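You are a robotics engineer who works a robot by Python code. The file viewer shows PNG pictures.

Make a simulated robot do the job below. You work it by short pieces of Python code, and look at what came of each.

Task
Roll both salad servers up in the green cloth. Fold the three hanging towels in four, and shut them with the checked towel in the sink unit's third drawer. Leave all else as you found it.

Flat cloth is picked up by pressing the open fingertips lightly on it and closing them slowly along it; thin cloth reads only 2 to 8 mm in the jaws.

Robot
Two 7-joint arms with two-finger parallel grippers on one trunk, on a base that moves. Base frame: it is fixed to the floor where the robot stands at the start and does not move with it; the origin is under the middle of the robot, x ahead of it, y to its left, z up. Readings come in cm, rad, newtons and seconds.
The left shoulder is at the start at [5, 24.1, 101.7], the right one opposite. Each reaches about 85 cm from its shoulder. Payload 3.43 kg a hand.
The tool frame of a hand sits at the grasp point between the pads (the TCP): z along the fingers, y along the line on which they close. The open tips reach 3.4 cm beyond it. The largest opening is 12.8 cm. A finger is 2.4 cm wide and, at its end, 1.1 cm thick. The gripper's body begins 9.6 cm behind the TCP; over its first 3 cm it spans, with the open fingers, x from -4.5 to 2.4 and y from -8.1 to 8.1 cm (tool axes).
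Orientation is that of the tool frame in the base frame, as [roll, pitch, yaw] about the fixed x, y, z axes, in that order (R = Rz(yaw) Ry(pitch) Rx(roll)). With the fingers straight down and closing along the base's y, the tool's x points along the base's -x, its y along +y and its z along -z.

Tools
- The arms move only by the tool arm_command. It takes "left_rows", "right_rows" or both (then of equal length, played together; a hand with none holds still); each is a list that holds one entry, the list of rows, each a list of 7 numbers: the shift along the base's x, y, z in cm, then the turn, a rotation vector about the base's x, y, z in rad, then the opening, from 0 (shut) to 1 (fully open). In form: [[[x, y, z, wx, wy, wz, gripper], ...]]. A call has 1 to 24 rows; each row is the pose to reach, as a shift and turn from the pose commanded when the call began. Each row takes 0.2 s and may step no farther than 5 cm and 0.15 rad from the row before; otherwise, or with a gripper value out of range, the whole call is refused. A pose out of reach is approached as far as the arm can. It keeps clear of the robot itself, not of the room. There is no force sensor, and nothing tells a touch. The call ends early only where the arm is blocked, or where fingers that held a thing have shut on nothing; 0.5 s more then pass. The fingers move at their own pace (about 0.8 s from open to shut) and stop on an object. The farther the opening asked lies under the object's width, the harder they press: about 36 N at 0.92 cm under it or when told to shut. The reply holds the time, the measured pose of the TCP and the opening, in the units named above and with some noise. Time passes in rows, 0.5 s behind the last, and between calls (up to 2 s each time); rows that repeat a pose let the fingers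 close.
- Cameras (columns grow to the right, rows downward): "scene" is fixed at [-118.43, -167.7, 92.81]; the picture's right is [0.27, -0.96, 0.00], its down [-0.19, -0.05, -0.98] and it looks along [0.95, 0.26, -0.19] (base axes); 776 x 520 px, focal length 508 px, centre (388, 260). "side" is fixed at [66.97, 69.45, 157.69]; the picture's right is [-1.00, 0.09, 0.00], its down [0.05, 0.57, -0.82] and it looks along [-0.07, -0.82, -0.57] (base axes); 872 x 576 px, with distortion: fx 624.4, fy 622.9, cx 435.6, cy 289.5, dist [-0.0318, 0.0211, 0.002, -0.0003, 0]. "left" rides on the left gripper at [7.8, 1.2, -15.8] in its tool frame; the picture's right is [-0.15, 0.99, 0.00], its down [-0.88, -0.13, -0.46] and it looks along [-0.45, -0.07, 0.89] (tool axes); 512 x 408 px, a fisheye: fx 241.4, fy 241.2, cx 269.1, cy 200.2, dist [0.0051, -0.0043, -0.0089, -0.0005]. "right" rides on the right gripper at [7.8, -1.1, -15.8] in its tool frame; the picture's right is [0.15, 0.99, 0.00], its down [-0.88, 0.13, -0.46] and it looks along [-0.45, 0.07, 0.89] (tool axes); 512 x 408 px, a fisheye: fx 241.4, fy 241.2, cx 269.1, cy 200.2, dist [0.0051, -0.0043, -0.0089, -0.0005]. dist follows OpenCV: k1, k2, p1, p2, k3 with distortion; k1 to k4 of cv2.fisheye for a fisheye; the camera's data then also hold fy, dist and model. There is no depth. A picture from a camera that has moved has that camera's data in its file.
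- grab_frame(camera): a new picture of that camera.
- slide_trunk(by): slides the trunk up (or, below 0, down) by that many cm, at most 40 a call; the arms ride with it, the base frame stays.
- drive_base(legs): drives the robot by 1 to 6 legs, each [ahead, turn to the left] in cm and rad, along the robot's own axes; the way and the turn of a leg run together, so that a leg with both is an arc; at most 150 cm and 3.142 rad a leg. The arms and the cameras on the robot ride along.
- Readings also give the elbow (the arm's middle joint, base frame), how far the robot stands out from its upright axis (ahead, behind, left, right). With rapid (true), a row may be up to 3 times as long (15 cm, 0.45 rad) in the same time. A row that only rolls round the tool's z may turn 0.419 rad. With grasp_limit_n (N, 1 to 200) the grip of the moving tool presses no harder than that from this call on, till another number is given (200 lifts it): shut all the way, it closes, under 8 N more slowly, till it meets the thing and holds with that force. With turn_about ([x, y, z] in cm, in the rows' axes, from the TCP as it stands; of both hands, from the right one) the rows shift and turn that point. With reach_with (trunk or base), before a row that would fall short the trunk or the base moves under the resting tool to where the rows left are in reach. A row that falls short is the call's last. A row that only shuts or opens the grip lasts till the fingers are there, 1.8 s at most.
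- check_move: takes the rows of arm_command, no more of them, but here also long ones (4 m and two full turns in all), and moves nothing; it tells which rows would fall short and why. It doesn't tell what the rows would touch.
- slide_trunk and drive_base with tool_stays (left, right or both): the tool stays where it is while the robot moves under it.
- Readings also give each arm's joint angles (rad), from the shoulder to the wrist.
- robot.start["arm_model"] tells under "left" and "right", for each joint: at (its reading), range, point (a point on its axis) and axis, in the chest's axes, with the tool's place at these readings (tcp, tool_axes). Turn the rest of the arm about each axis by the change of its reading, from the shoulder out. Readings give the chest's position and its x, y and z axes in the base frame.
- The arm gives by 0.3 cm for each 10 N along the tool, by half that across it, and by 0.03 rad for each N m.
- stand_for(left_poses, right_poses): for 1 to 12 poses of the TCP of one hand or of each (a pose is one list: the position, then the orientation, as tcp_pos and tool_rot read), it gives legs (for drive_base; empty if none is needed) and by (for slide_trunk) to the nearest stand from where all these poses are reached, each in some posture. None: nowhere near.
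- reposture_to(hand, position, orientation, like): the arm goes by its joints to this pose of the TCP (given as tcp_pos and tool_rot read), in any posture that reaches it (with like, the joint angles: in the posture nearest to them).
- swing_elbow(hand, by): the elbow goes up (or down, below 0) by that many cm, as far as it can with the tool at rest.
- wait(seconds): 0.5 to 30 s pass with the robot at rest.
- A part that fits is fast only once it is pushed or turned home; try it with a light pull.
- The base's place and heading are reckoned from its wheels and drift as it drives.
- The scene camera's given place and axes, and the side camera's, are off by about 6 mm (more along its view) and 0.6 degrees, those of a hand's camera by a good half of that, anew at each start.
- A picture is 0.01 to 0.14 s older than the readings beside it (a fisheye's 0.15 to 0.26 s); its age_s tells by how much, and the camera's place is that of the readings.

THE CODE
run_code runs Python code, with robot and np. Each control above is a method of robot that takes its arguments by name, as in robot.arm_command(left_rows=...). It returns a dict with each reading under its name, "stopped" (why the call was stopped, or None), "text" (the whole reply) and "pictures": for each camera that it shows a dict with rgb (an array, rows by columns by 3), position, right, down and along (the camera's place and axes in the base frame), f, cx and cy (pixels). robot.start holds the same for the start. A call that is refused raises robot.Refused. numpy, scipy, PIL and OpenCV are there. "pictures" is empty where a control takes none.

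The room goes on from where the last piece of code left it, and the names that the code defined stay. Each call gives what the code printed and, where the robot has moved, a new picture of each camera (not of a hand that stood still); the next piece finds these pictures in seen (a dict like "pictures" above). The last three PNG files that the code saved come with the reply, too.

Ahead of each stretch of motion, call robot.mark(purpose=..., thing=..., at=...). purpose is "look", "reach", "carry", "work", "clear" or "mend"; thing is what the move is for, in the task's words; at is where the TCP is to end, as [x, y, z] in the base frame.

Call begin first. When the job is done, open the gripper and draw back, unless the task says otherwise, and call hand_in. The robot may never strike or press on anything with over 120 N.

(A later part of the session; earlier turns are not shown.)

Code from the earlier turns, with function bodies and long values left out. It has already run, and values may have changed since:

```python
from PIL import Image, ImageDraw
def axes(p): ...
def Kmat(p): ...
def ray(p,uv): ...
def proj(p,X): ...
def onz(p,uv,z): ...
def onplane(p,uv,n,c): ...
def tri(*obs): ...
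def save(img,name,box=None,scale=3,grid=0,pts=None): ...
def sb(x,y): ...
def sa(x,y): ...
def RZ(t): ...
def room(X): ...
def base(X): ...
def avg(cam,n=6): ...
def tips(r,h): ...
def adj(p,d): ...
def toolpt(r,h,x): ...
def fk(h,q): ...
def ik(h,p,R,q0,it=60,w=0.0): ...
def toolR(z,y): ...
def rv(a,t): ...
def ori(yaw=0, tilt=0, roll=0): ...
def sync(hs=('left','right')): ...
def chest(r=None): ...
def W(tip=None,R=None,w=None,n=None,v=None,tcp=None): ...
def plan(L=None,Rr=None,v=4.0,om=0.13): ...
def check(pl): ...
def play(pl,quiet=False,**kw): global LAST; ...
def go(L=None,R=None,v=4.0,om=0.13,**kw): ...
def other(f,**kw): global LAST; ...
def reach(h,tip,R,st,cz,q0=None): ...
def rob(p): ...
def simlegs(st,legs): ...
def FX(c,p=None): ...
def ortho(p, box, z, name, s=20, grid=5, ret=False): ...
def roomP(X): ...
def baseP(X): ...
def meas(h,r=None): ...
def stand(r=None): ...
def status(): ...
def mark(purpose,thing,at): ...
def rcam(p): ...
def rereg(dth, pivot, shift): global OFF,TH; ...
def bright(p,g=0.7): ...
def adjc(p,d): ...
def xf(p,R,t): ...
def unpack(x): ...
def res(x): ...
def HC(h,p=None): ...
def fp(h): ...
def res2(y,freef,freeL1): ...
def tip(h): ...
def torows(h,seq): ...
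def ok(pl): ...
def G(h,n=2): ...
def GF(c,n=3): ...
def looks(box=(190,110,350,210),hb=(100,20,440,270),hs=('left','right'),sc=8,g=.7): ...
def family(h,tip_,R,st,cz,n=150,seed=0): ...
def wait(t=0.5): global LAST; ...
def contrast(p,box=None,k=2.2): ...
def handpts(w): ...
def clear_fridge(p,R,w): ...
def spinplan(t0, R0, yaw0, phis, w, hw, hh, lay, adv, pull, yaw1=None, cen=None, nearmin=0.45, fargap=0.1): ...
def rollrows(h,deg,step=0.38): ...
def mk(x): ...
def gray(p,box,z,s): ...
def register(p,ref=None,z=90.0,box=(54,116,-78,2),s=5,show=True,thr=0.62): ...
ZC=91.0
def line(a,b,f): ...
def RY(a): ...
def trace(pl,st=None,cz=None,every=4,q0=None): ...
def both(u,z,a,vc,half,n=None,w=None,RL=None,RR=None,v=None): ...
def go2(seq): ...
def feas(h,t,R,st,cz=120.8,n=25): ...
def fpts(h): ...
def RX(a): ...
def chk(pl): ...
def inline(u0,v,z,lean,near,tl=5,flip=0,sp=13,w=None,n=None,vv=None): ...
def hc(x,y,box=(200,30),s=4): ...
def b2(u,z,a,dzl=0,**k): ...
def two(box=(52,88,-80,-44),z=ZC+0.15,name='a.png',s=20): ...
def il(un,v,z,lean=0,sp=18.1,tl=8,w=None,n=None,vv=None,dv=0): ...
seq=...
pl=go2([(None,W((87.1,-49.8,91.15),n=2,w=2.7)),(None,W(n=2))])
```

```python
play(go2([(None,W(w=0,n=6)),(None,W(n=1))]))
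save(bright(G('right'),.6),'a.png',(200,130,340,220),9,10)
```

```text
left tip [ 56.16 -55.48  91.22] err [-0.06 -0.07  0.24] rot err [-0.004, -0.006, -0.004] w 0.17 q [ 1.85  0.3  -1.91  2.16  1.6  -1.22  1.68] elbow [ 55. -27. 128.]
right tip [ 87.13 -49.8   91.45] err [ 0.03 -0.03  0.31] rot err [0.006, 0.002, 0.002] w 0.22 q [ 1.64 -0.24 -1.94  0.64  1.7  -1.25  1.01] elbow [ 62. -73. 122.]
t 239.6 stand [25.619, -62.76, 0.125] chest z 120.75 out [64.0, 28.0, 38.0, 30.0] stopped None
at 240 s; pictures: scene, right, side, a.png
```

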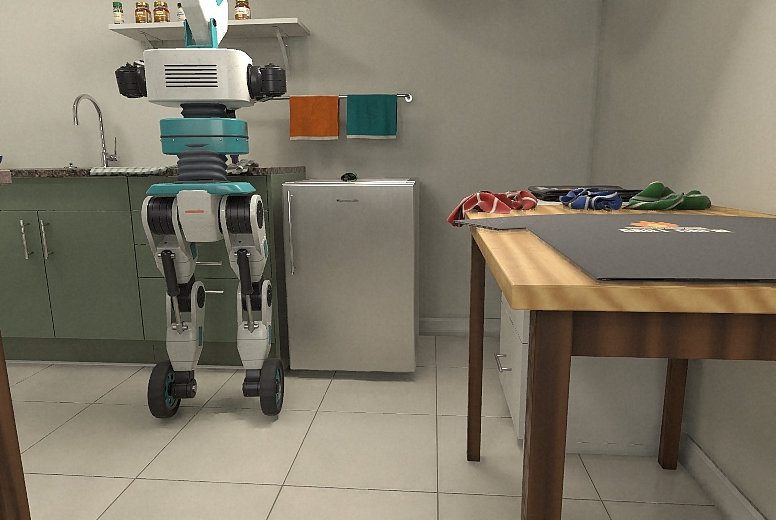

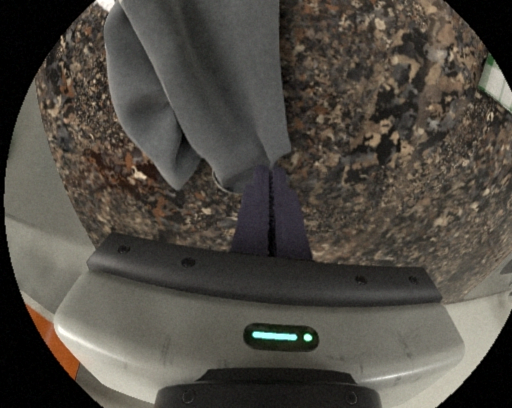

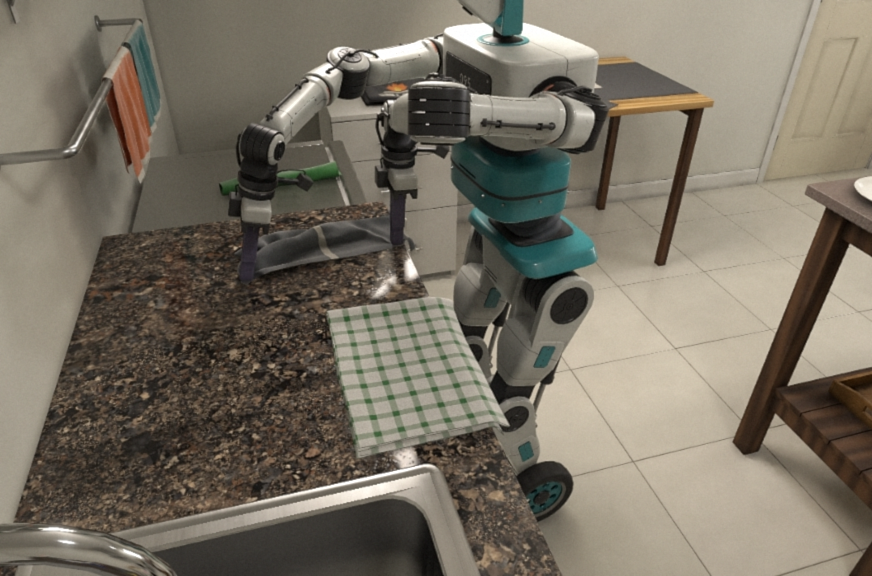

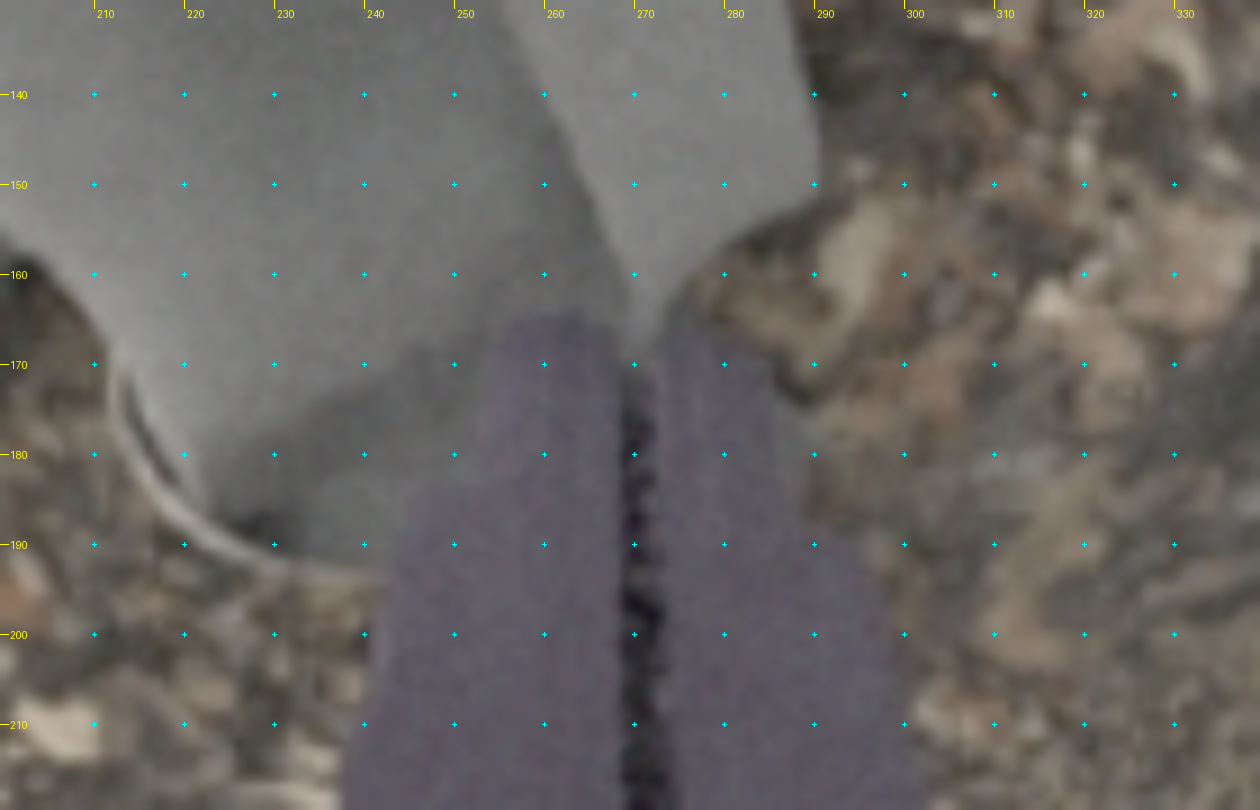

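```python
def lg(un,uf,v,z,lean,tn=3,tf=15,w=None,n=None,vv=None,dzf=0,dvf=0):
    return W((un,v,z),RX(lean)@ori(0,tn),w=w,n=n,v=vv),W((uf,v+dvf,z+dzf),RX(lean)@ori(0,tf),w=w,n=n,v=vv)
mark('work','grey hanging towel',(72,-49,116))
up=[(W((56.1,-54,96),RX(4)@ori(0,3),n=2),W((87.3,-50.5,96),RX(6)@ori(0,16),n=2)),lg(56,88.2,-49,116.5,28,tf=18,n=7)]
rest=[lg(56,88.2,-47,112,30,tf=18),lg(56,88.2,-38,103.5,38,tf=18),lg(56,88.2,-44.5,93,45,tf=15)]
pl=go2(up+rest); check(pl); trace(pl,every=3)
```

```text
19 rows: every row is in reach
left
  2 [ 56.1 -53.3  98.9] [ 2.01  0.3  -1.78  2.12  1.85 -1.42  1.62] e 0.0 elb [ 54. -28. 133.] m 0.39
  5 [ 56.  -51.1 107.7] [ 2.18  0.24 -1.69  1.99  2.07 -1.69  1.53] e 0.0 elb [ 52. -30. 138.] m 0.32
  8 [ 56.  -49.  116.5] [ 2.32  0.17 -1.63  1.81  2.19 -1.96  1.42] e 0.0 elb [ 50. -32. 142.] m 0.05
  11 [ 56.  -44.8 109.9] [ 2.24  0.23 -1.76  2.01  2.08 -1.86  1.49] e 0.0 elb [ 51. -30. 139.] m 0.14
  14 [ 56.  -38.  103.5] [ 2.15  0.32 -1.94  2.18  1.88 -1.81  1.53] e 0.0 elb [ 52. -27. 136.] m 0.2
  17 [ 56.  -42.9  95.6] [ 1.95  0.01 -2.05  2.01  1.81 -1.75  1.7 ] e 0.0 elb [ 57. -36. 131.] m 0.26
  18 [ 56.  -44.5  93. ] [ 1.88 -0.09 -2.1   1.93  1.79 -1.74  1.73] e 0.0 elb [ 57. -39. 129.] m 0.27
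right
  2 [ 87.4 -50.3  98.9] [ 1.79 -0.03 -1.86  0.94  1.74 -1.2   1.11] e 0.0 elb [ 63. -79. 127.] m 0.37
  5 [ 87.8 -49.6 107.7] [ 1.89  0.07 -1.74  1.    1.81 -1.19  1.11] e 0.0 elb [ 63. -83. 130.] m 0.47
  8 [ 88.2 -49.  116.5] [ 1.96  0.13 -1.63  0.98  1.89 -1.2   1.07] e 0.0 elb [ 62. -85. 132.] m 0.53
  11 [ 88.2 -44.8 109.9] [ 1.84  0.1  -1.68  1.03  1.82 -1.01  1.15] e 0.0 elb [ 63. -83. 129.] m 0.5
  14 [ 88.2 -38.  103.5] [ 1.69 -0.04 -1.7   0.92  1.77 -0.82  1.17] e 0.0 elb [ 64. -79. 124.] m 0.36
  17 [ 88.2 -42.9  95.6] [ 1.53  0.17 -1.71  1.1   1.75 -0.63  1.08] e 0.0 elb [ 65. -86. 119.] m 0.57
  18 [ 88.2 -44.5  93. ] [ 1.46  0.23 -1.7   1.12  1.77 -0.59  1.  ] e 0.0 elb [ 64. -87. 117.] m 0.63
at 240 s; pictures: scene, side
```

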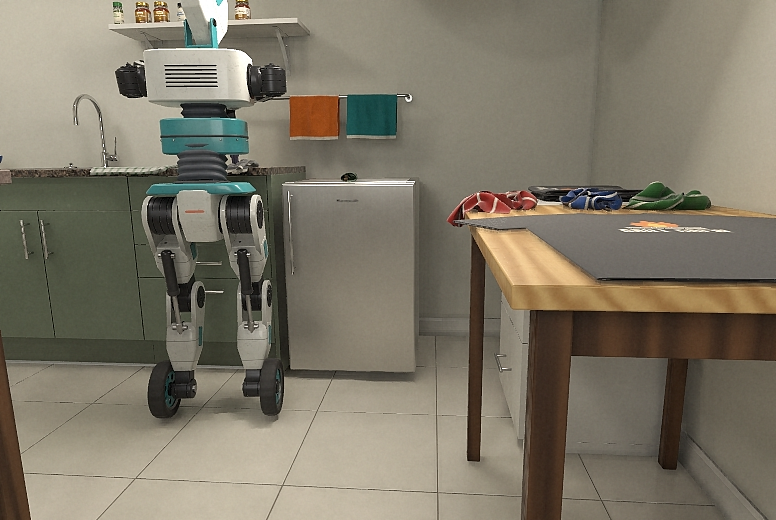

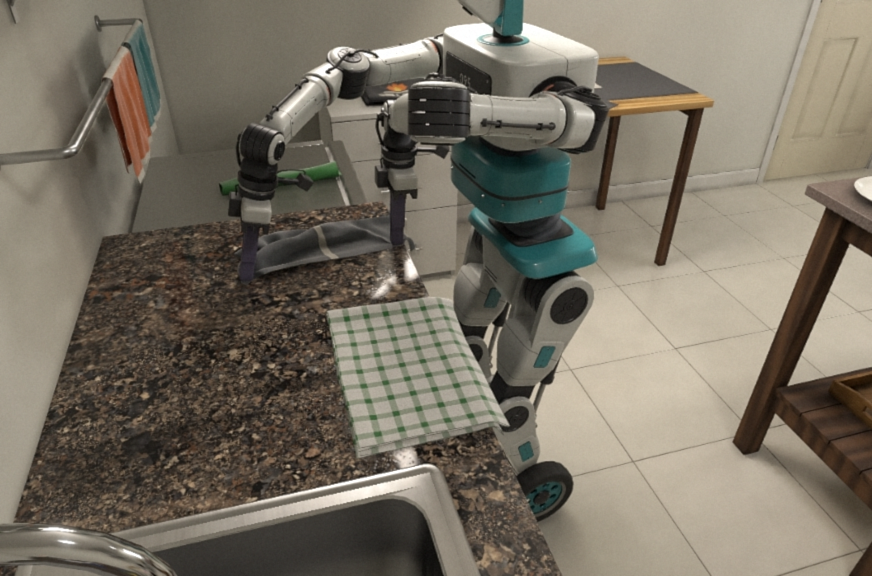

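```python
up=[(W((56.1,-54,96),RX(3)@ori(0,4),n=2),W((87.3,-50.5,96),RX(5)@ori(0,16),n=2)),lg(56.3,88.5,-49,116.5,20,tn=7,tf=18,n=8),(W(n=1),W(n=1))]
pl=go2(up); ok(pl); play(pl)
```

```text
11 rows: every row is in reach
left tip [ 56.32 -49.05 116.54] err [ 0.01 -0.04  0.04] rot err [-0.003, -0.004, 0.002] w 0.14 q [ 2.41  0.29 -1.67  1.9   2.2  -1.79  1.38] elbow [ 47. -29. 143.]
right tip [ 88.45 -48.99 116.5 ] err [-0.03  0.    0.  ] rot err [0.002, 0.006, 0.004] w 0.22 q [ 1.99 -0.02 -1.68  0.76  1.91 -1.33  0.97] elbow [ 61. -80. 133.]
t 242.3 stand [25.619, -62.76, 0.125] chest z 120.77 out [65.0, 28.0, 36.0, 29.0] stopped None
at 242 s; pictures: scene, right, left, side
```

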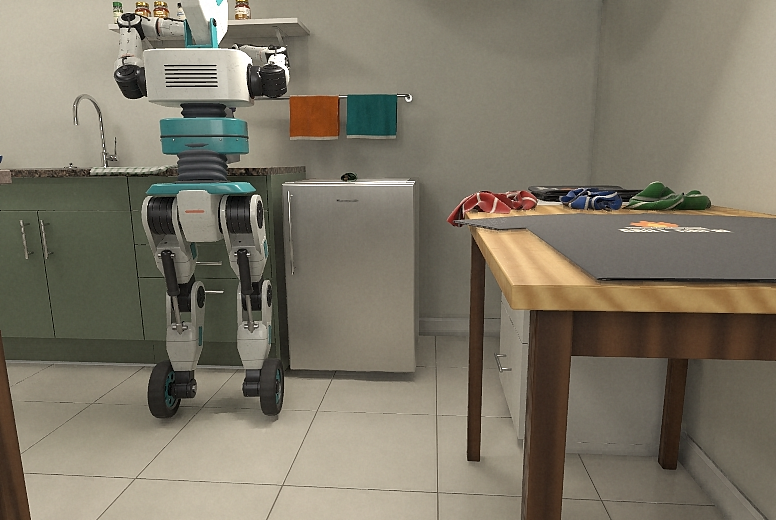

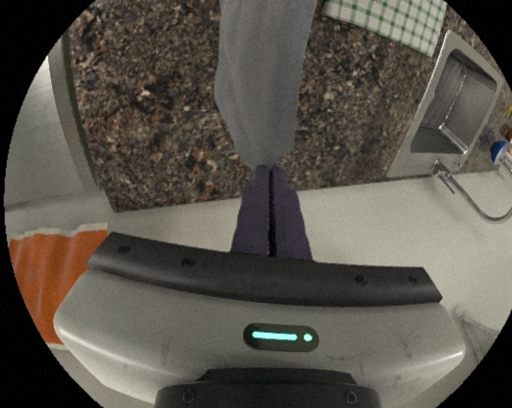

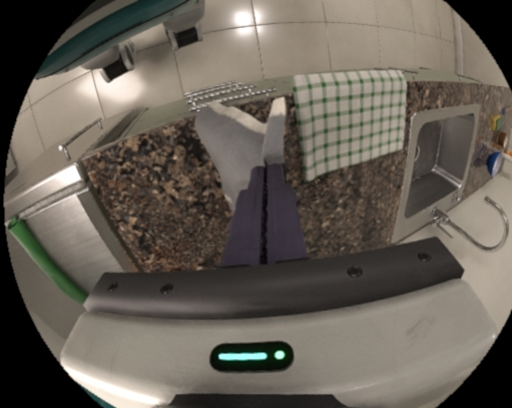

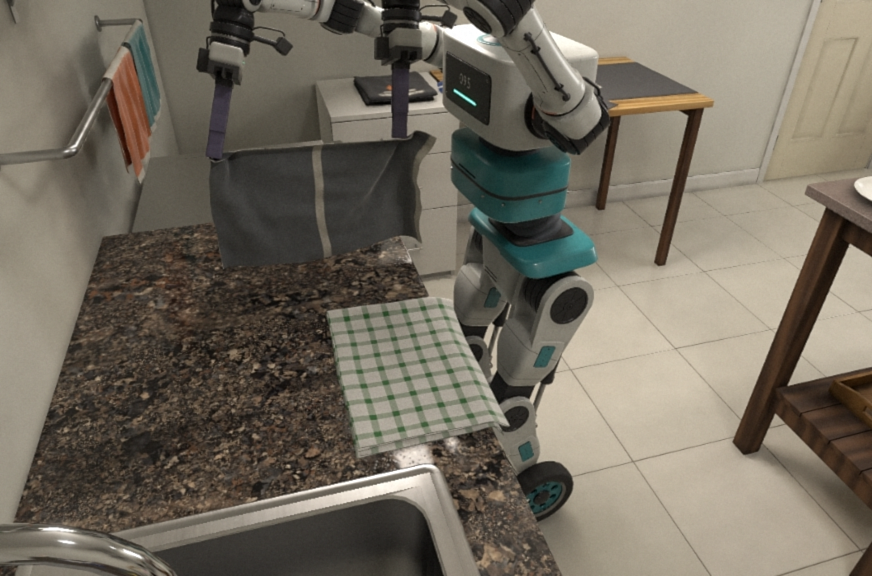

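```python
sd=GF('side',3); l=G('left',3); r=G('right',3)
save(bright(sd,.7),'a.png',(190,110,450,290),6,10)
for uv in [(225,266),(270,262),(327,257),(380,243),(422,246)]: print(uv,onplane(sd,uv,(0,1,0),-48.5))
o=Image.new('RGB',(1600,800))
o.paste(Image.fromarray(bright(l,.7)['rgb']).crop((160,30,360,230)).resize((800,800),Image.BICUBIC),(0,0))
o.paste(Image.fromarray(bright(r,.7)['rgb']).crop((160,0,360,200)).resize((800,800),Image.BICUBIC),(800,0)); o.save('c.png')
```

```text
(225, 266) [ 90.13 -48.5   95.4 ]
(270, 262) [ 81.96 -48.5   94.9 ]
(327, 257) [ 71.22 -48.5   94.24]
(380, 243) [ 60.69 -48.5   95.73]
(422, 246) [ 52.19 -48.5   93.71]
at 246 s; pictures: a.png, c.png
```

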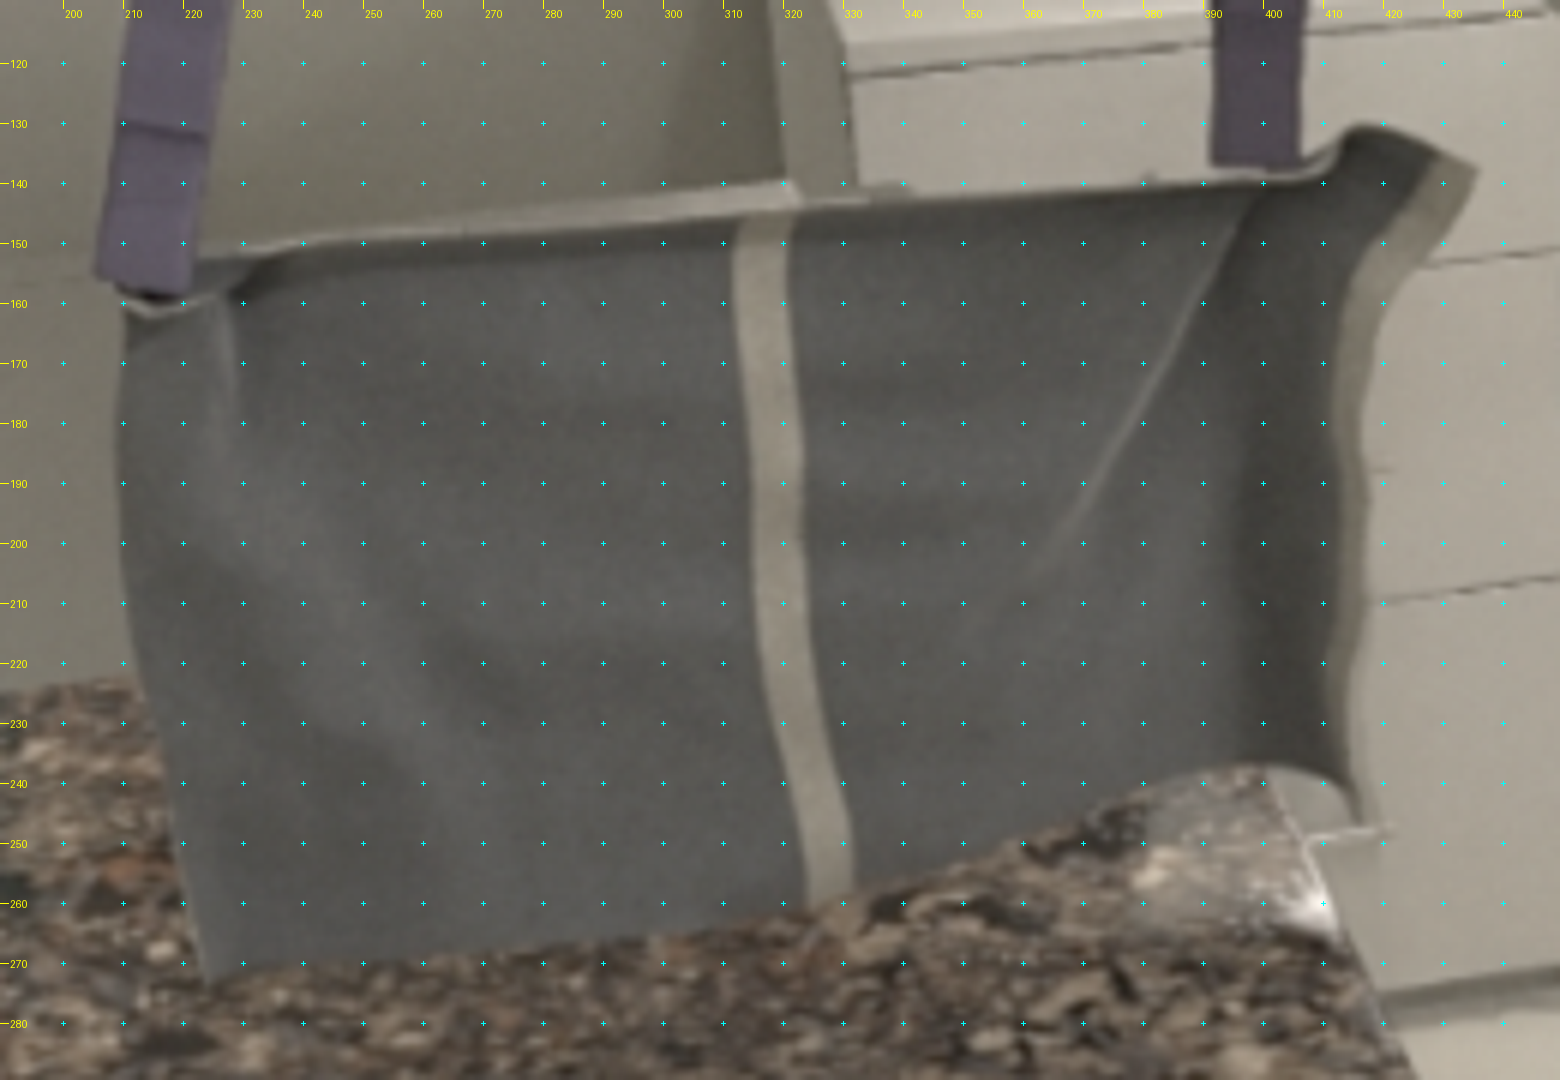

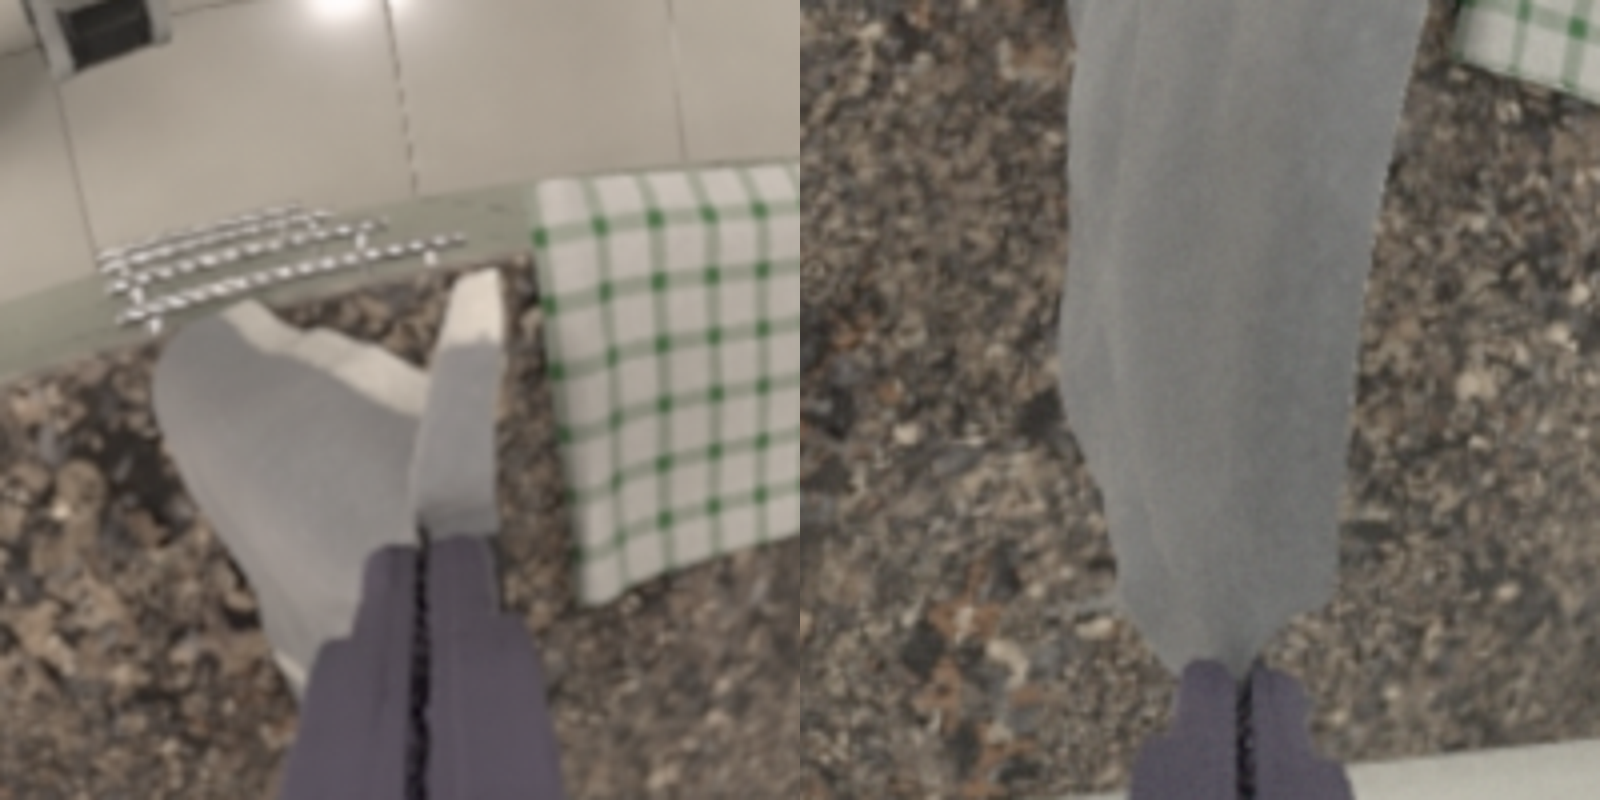

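```python
mark('work','grey hanging towel',(72,-43,95))
U0,U1=56.5,88.4
seq=[lg(U0,U1,-48.4,113.3,21,tn=7,tf=18,n=2),lg(U0,U1,-45.5,110.5,24,tn=7,tf=18,n=2),lg(U0,U1,-38.8,104,32,tn=7,tf=18,n=4),lg(U0,U1,-38,101,36,tn=7,tf=18,n=2),lg(U0,U1,-42.3,95,42,tn=6,tf=17,n=4),(W(n=1),W(n=1))]
pl=go2(seq); ok(pl); play(pl)
two(box=(46,96,-60,-28),s=16)
save(bright(GF('side'),.7),'c.png',(200,190,450,330),6,10)
```

```text
15 rows: every row is in reach
left tip [ 56.55 -42.32  95.  ] err [ 0.04 -0.01  0.01] rot err [-0.004, -0.004, 0.002] w 0.14 q [ 2.02 -0.   -2.12  2.06  1.78 -1.64  1.7 ] elbow [ 56. -36. 133.]
right tip [ 88.43 -42.33  94.96] err [ 0.03 -0.03 -0.04] rot err [-0.003, -0.0, 0.003] w 0.22 q [ 1.55  0.13 -1.78  1.08  1.76 -0.61  1.11] elbow [ 64. -84. 120.]
t 249.1 stand [25.619, -62.76, 0.125] chest z 120.79 out [66.0, 28.0, 30.0, 33.0] stopped None
at 250 s; pictures: scene, right, left, side, a.png, c.png
```

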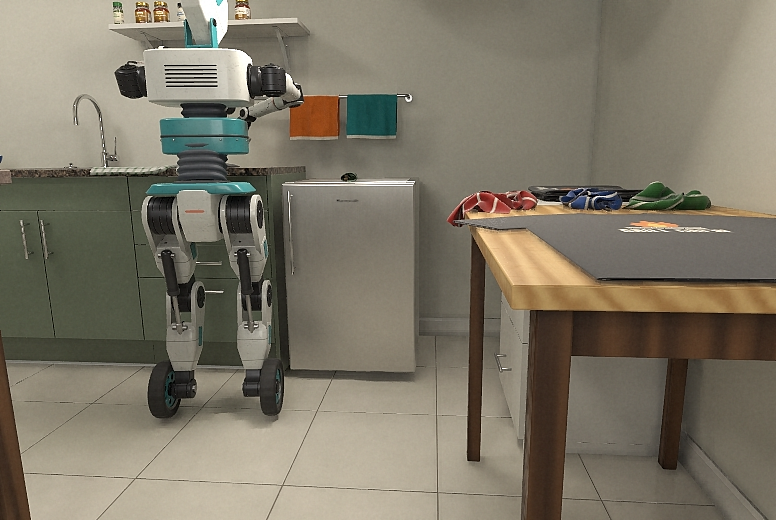

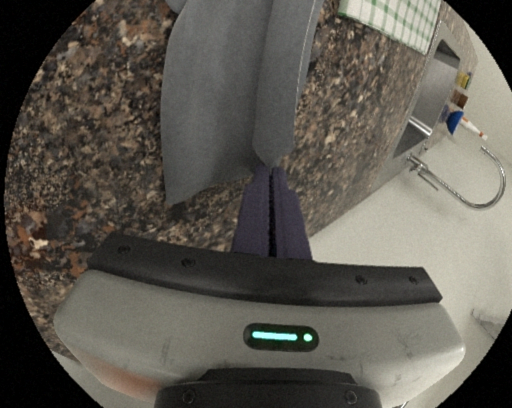

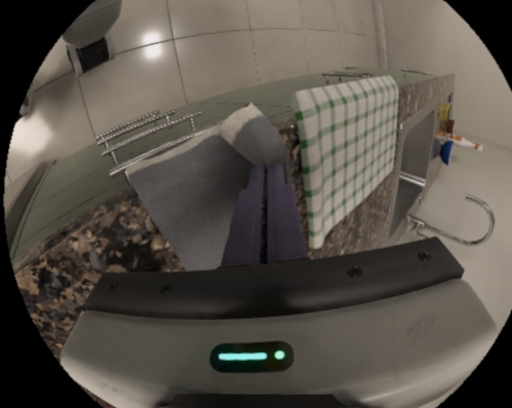

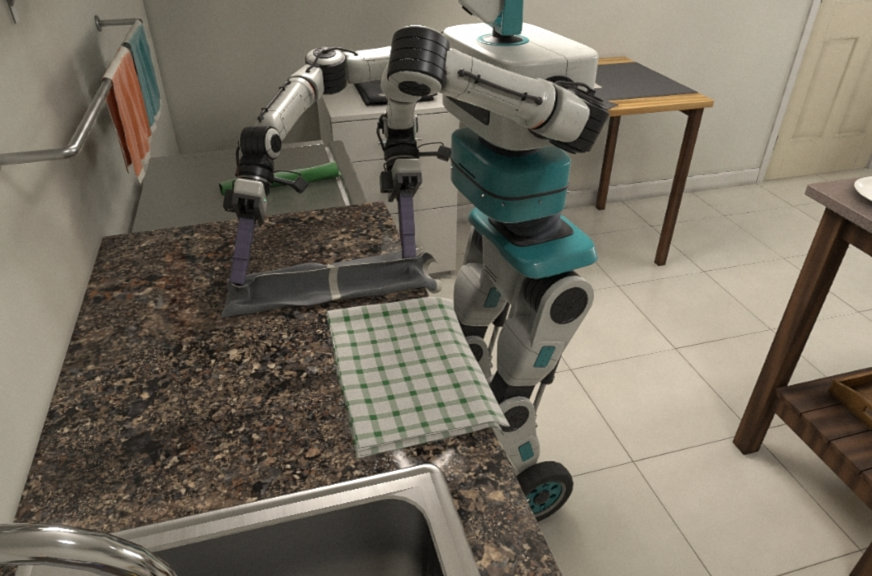

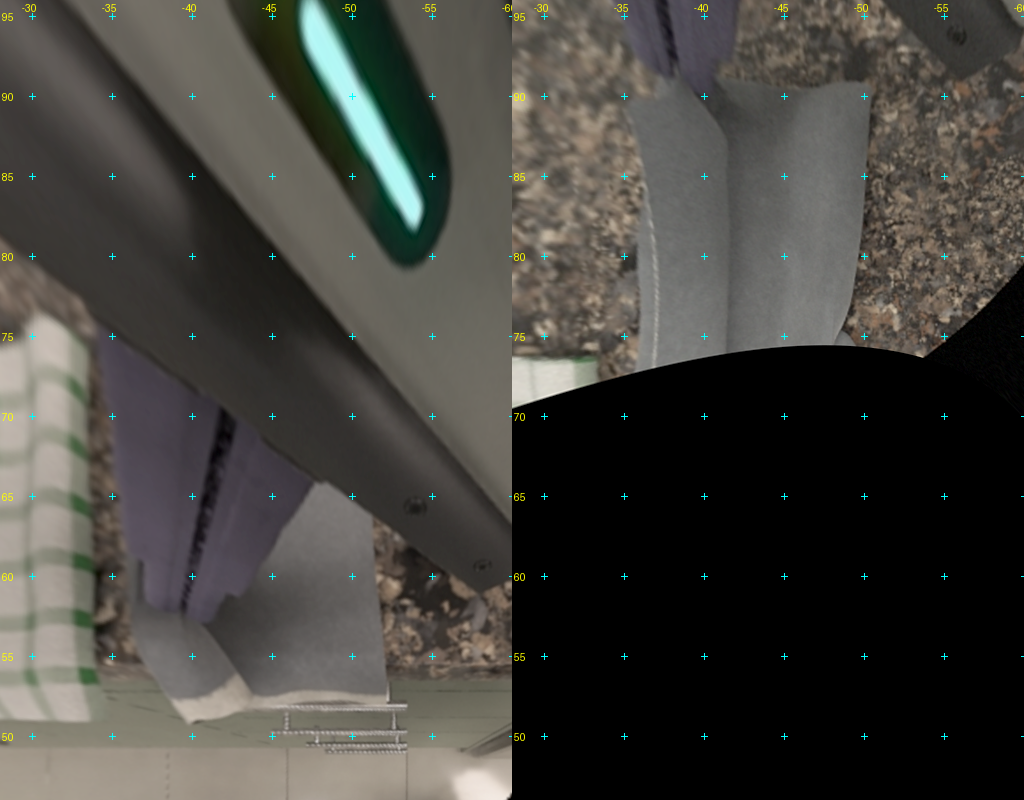

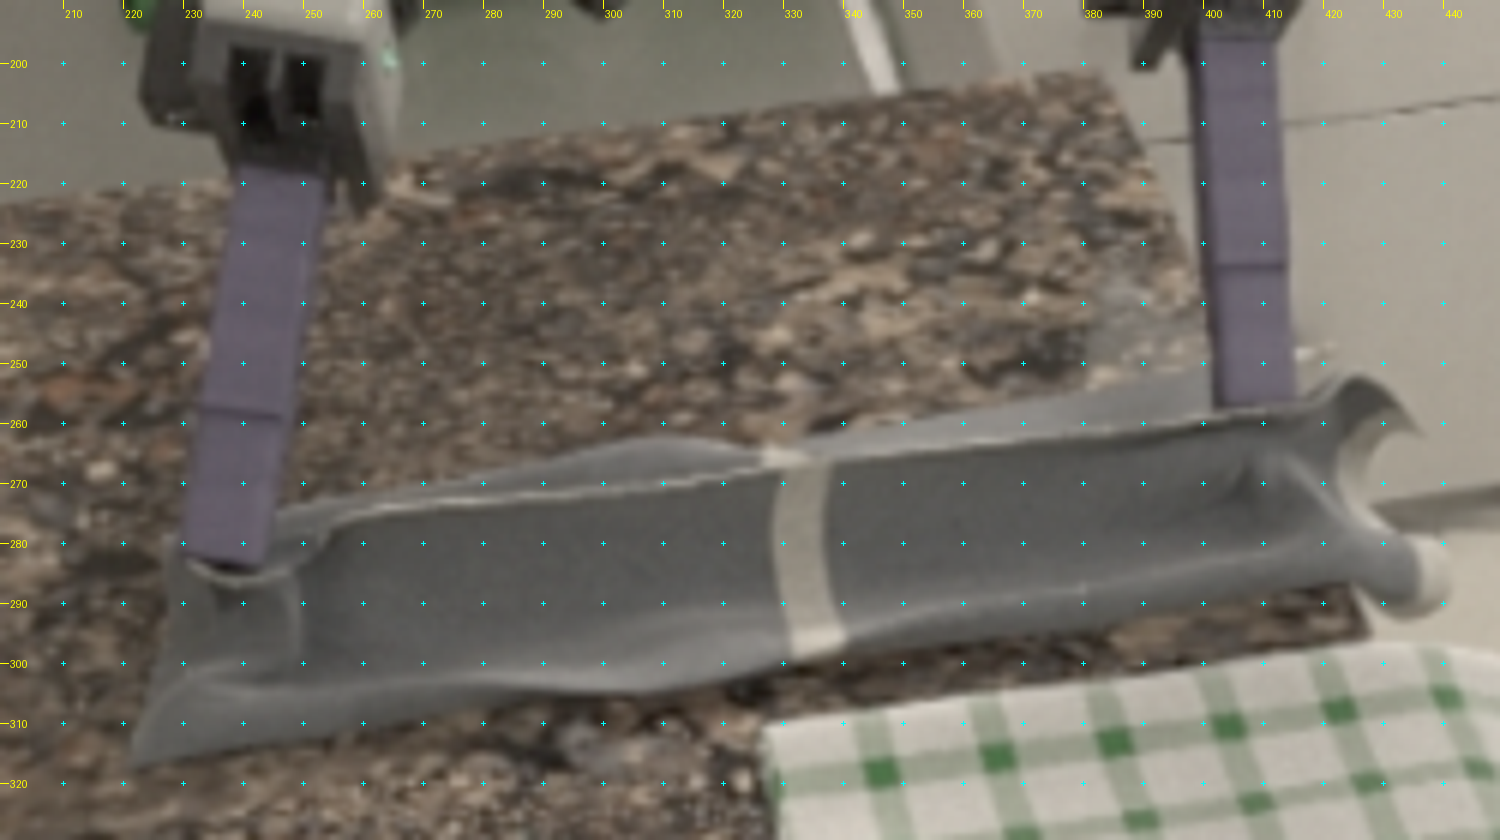

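```python
pl=go2([lg(U0,U1,-48.1,92.7,44,tn=6,tf=16,dvf=1.4,n=4),(W(n=1),W(n=1))]); ok(pl); play(pl,quiet=True)
mark('clear','grey hanging towel',(72,-54,96))
seq=[lg(U0,U1,-48.1,92.9,44,tn=6,tf=16,dvf=1.4,n=3,w=1.6),lg(U0,U1,-52.5,93.0,36,tn=6,tf=16,dvf=1.4,n=3),lg(U0+1,U1,-55,97,25,tn=6,tf=16,dvf=0,n=2,w=4),(W(n=1),W(n=1))]
pl=go2(seq); ok(pl); play(pl)
two(box=(46,96,-60,-28),s=16)
save(bright(GF('side'),.7),'c.png',(200,190,450,330),6,10)
```

```text
5 rows: every row is in reach
9 rows: every row is in reach
left tip [ 57.48 -55.    97.06] err [-0.03 -0.01  0.06] rot err [0.003, -0.001, 0.001] w 3.96 q [ 1.98 -0.07 -1.87  1.88  1.84 -1.61  1.68] elbow [ 56. -39. 133.]
right tip [ 88.37 -55.05  96.97] err [-0.04 -0.06 -0.04] rot err [0.006, -0.003, -0.0] w 4.01 q [ 1.73  0.34 -1.85  1.27  1.75 -0.88  1.1 ] elbow [ 64. -91. 125.]
t 259.2 stand [25.619, -62.76, 0.125] chest z 120.95 out [65.0, 28.0, 30.0, 40.0] stopped None
at 259 s; pictures: scene, right, left, side, a.png, c.png
```

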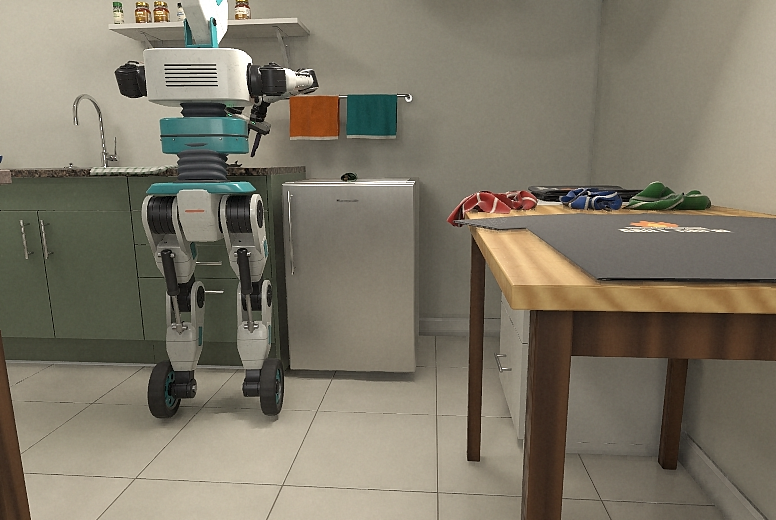

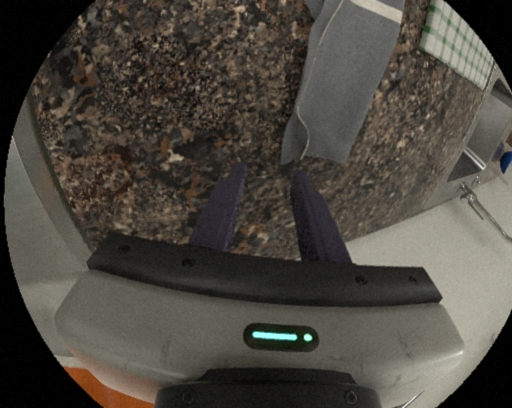

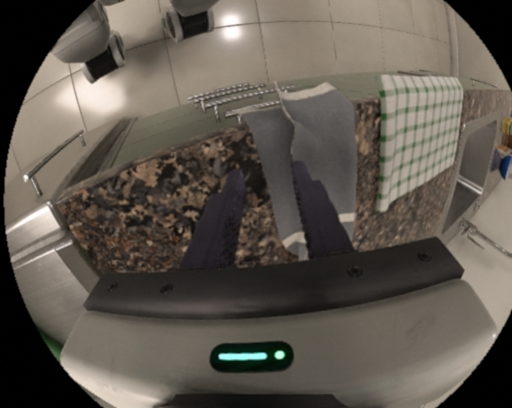

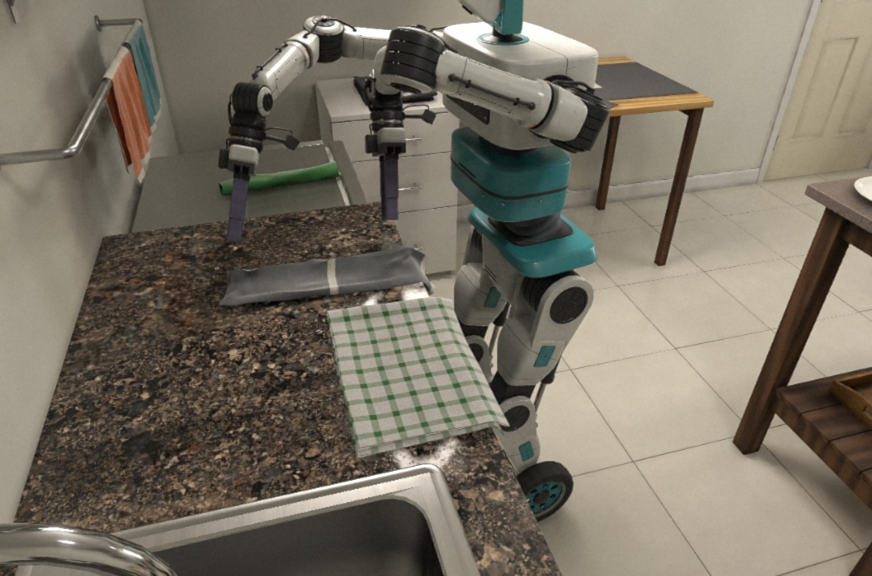

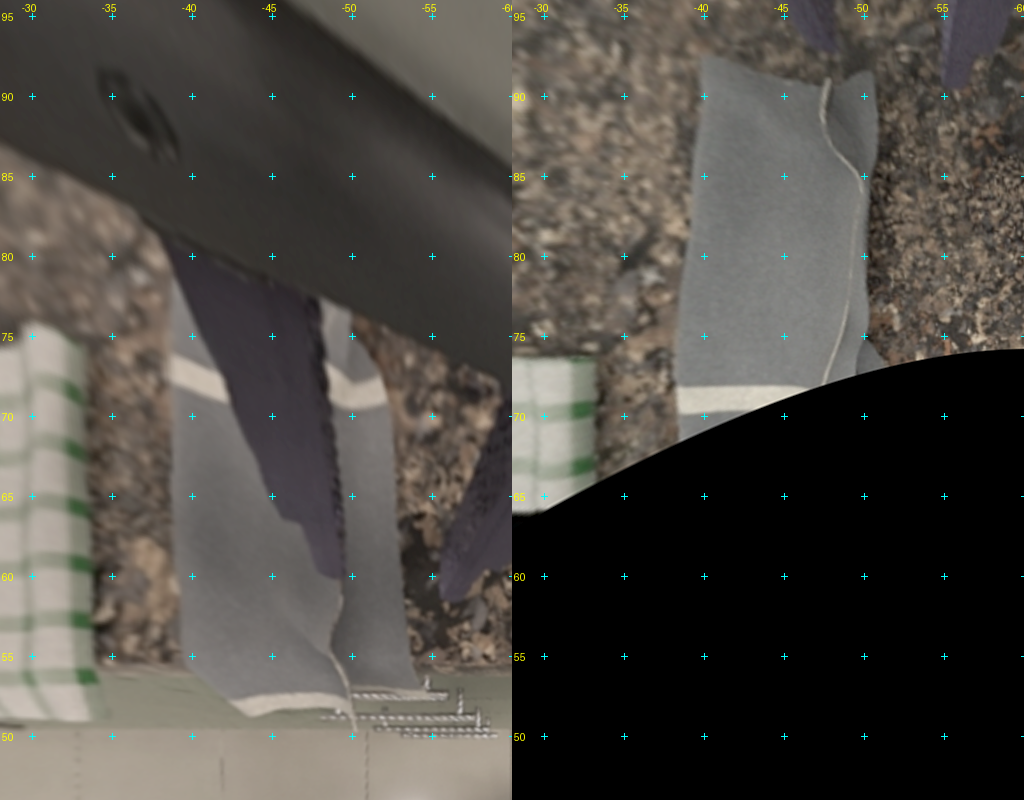

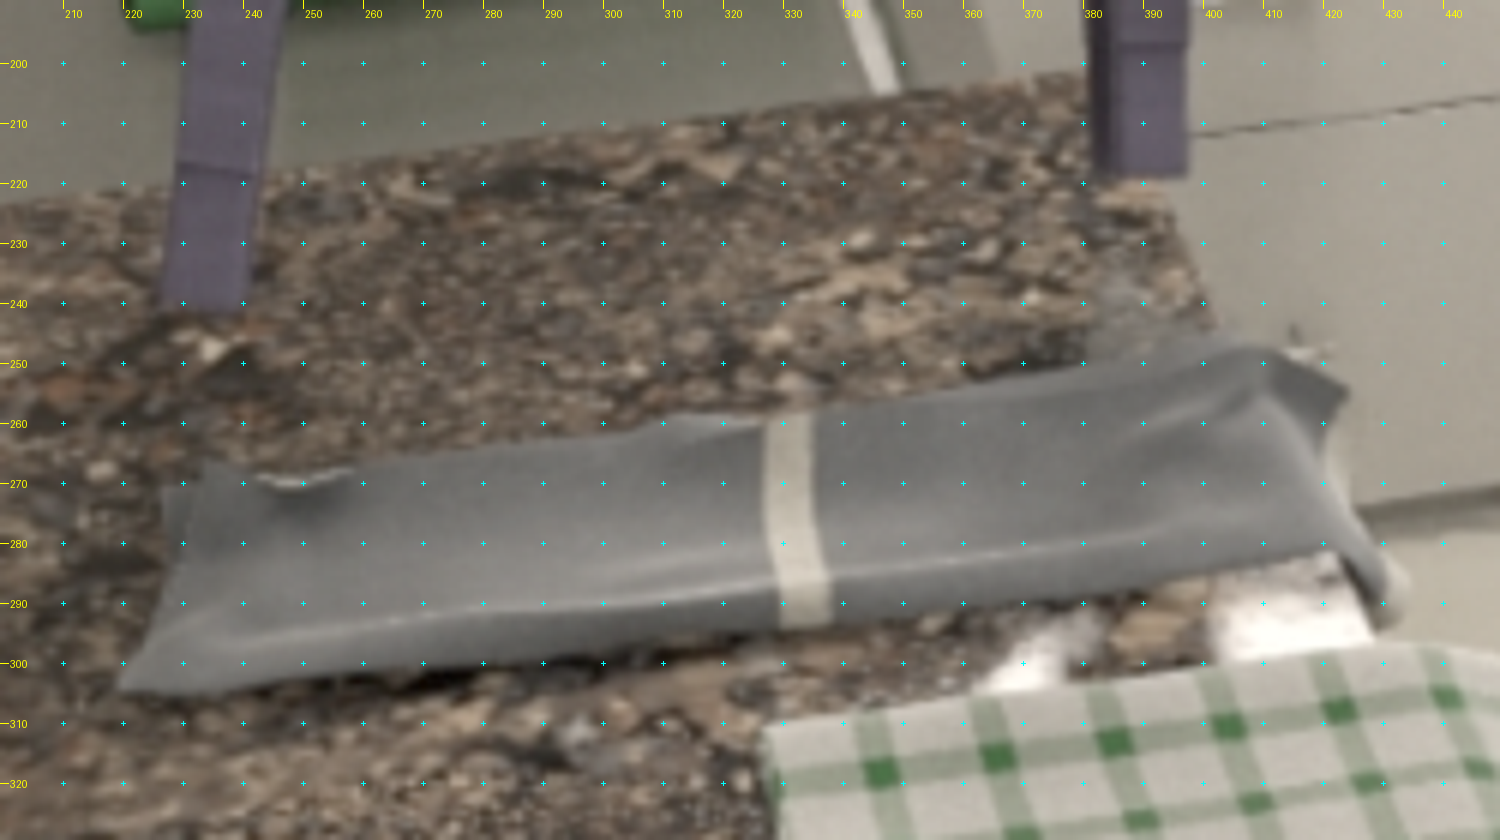

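```python
l=G('left',4); r=G('right',4); sd=GF('side',4); sc_=GF('scene',4)
save(bright(l,.6),'a.png',(220,60,380,270),5,10)
save(bright(r,.6),'b.png',(260,0,420,180),6,10)
save(bright(sc_,.7),'c.png',(150,145,270,185),12,10)
```

```text
at 259 s; pictures: a.png, b.png, c.png
```

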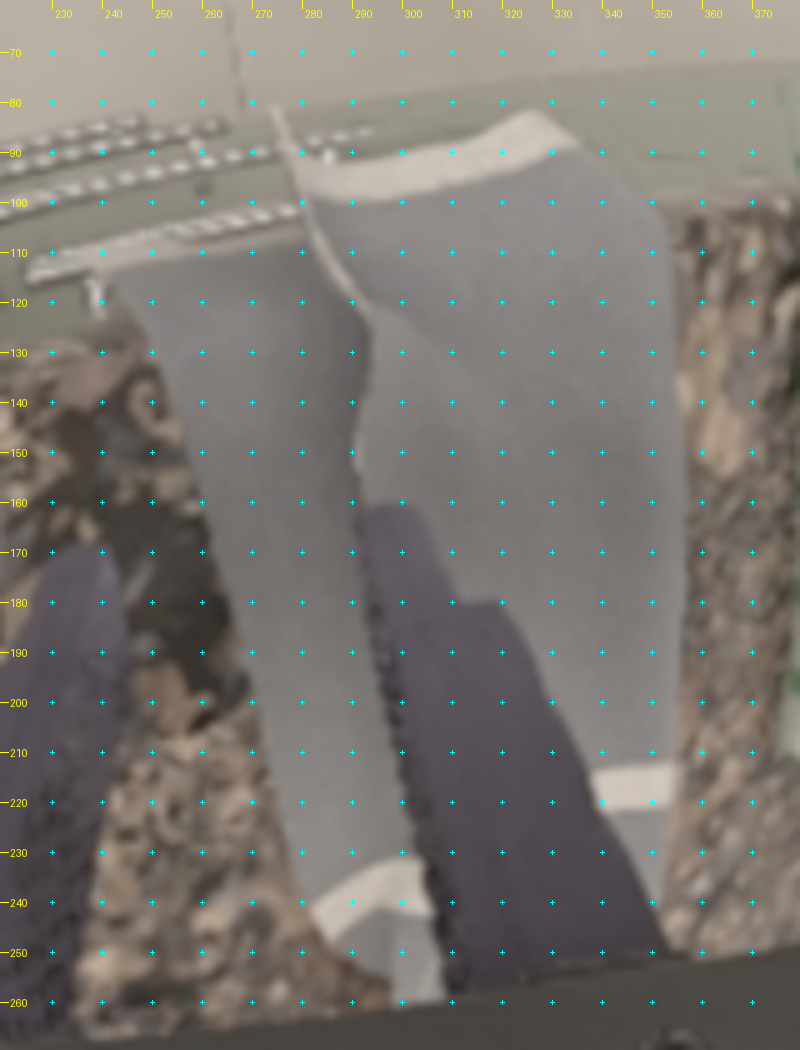

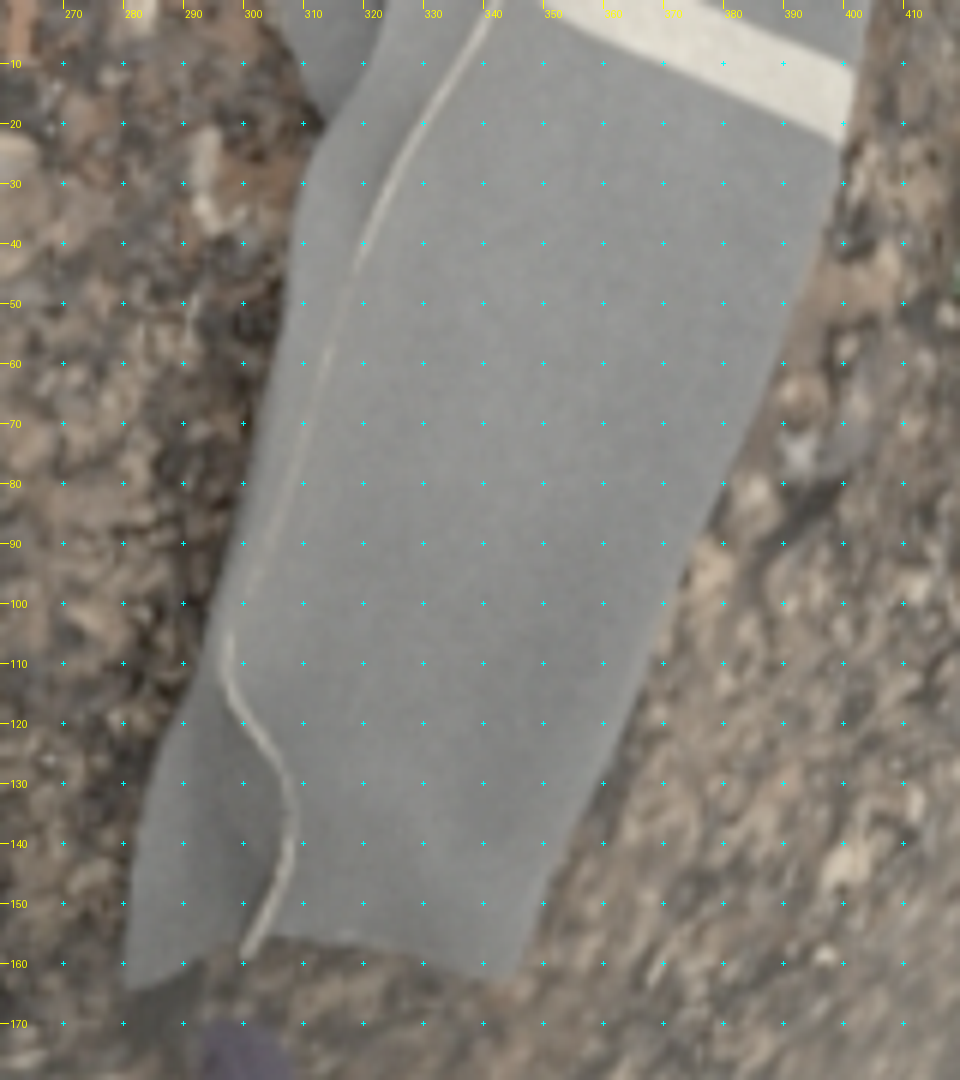

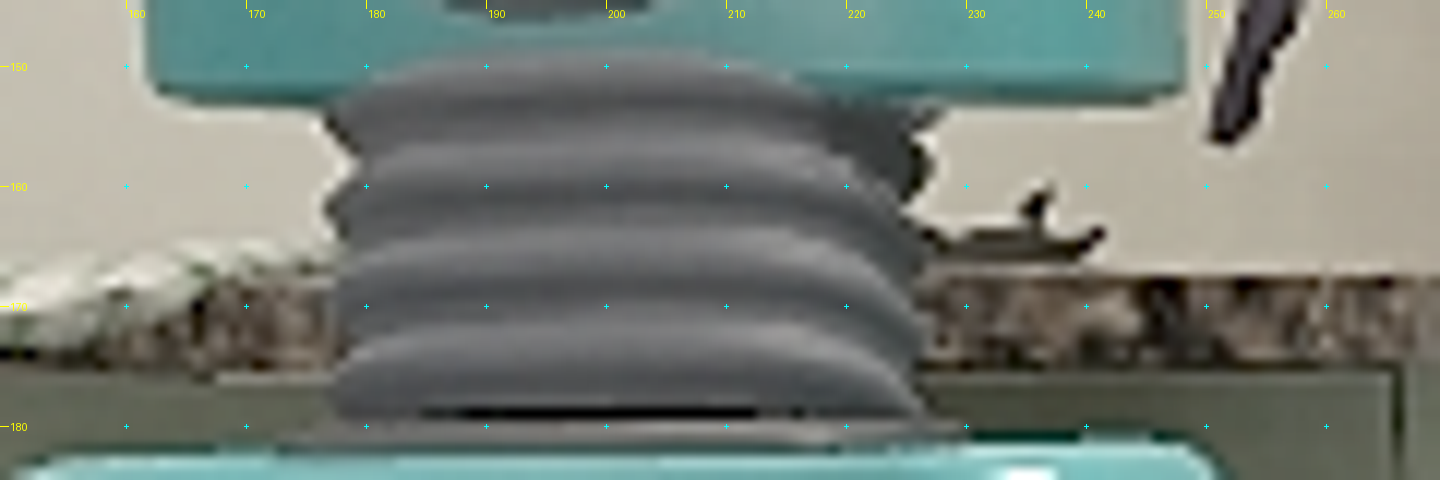

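```python
mark('mend','grey hanging towel',(72,-51,91.3))
Rr_=RX(14)@ori(0,16); Rl_=ori(0,3)
seq=[(W((56.3,-46.5,96.3),Rl_,n=3,w=0.0),W((88,-45.5,96),RX(22)@ori(0,17),n=3,w=0.0)),
     (W((56.2,-45.8,91.8),n=3),W((88,-45.2,92.3),n=3)),
     (W((56.2,-50.3,91.55),n=3),W((88,-48.3,92.0),Rr_,n=3)),
     (W((56.2,-50.8,91.1),n=2),W((88,-48.6,91.6),n=2)),
     (W((56.2,-51.8,91.1),n=2),W((88,-49.0,91.6),n=2)),(W(n=1),W(n=1))]
pl=go2(seq); ok(pl); play(pl)
two(box=(46,96,-60,-28),s=16)
save(bright(GF('side'),.7),'c.png',(200,190,450,330),6,10)
```

```text
15 rows: every row is in reach
left tip [ 56.21 -51.82  91.27] err [ 0.01 -0.02  0.17] rot err [0.002, 0.001, -0.004] w 0.0 q [ 1.84  0.44 -1.92  2.22  1.58 -1.25  1.62] elbow [ 54. -23. 128.]
right tip [ 88.   -48.94  91.82] err [-0.01  0.04  0.21] rot err [0.007, -0.004, 0.004] w 0.0 q [ 1.66 -0.02 -1.91  0.93  1.7  -1.    1.12] elbow [ 64. -80. 123.]
t 262.3 stand [25.619, -62.76, 0.125] chest z 120.9 out [65.0, 28.0, 42.0, 30.0] stopped None
at 263 s; pictures: scene, right, left, side, a.png, c.png
```

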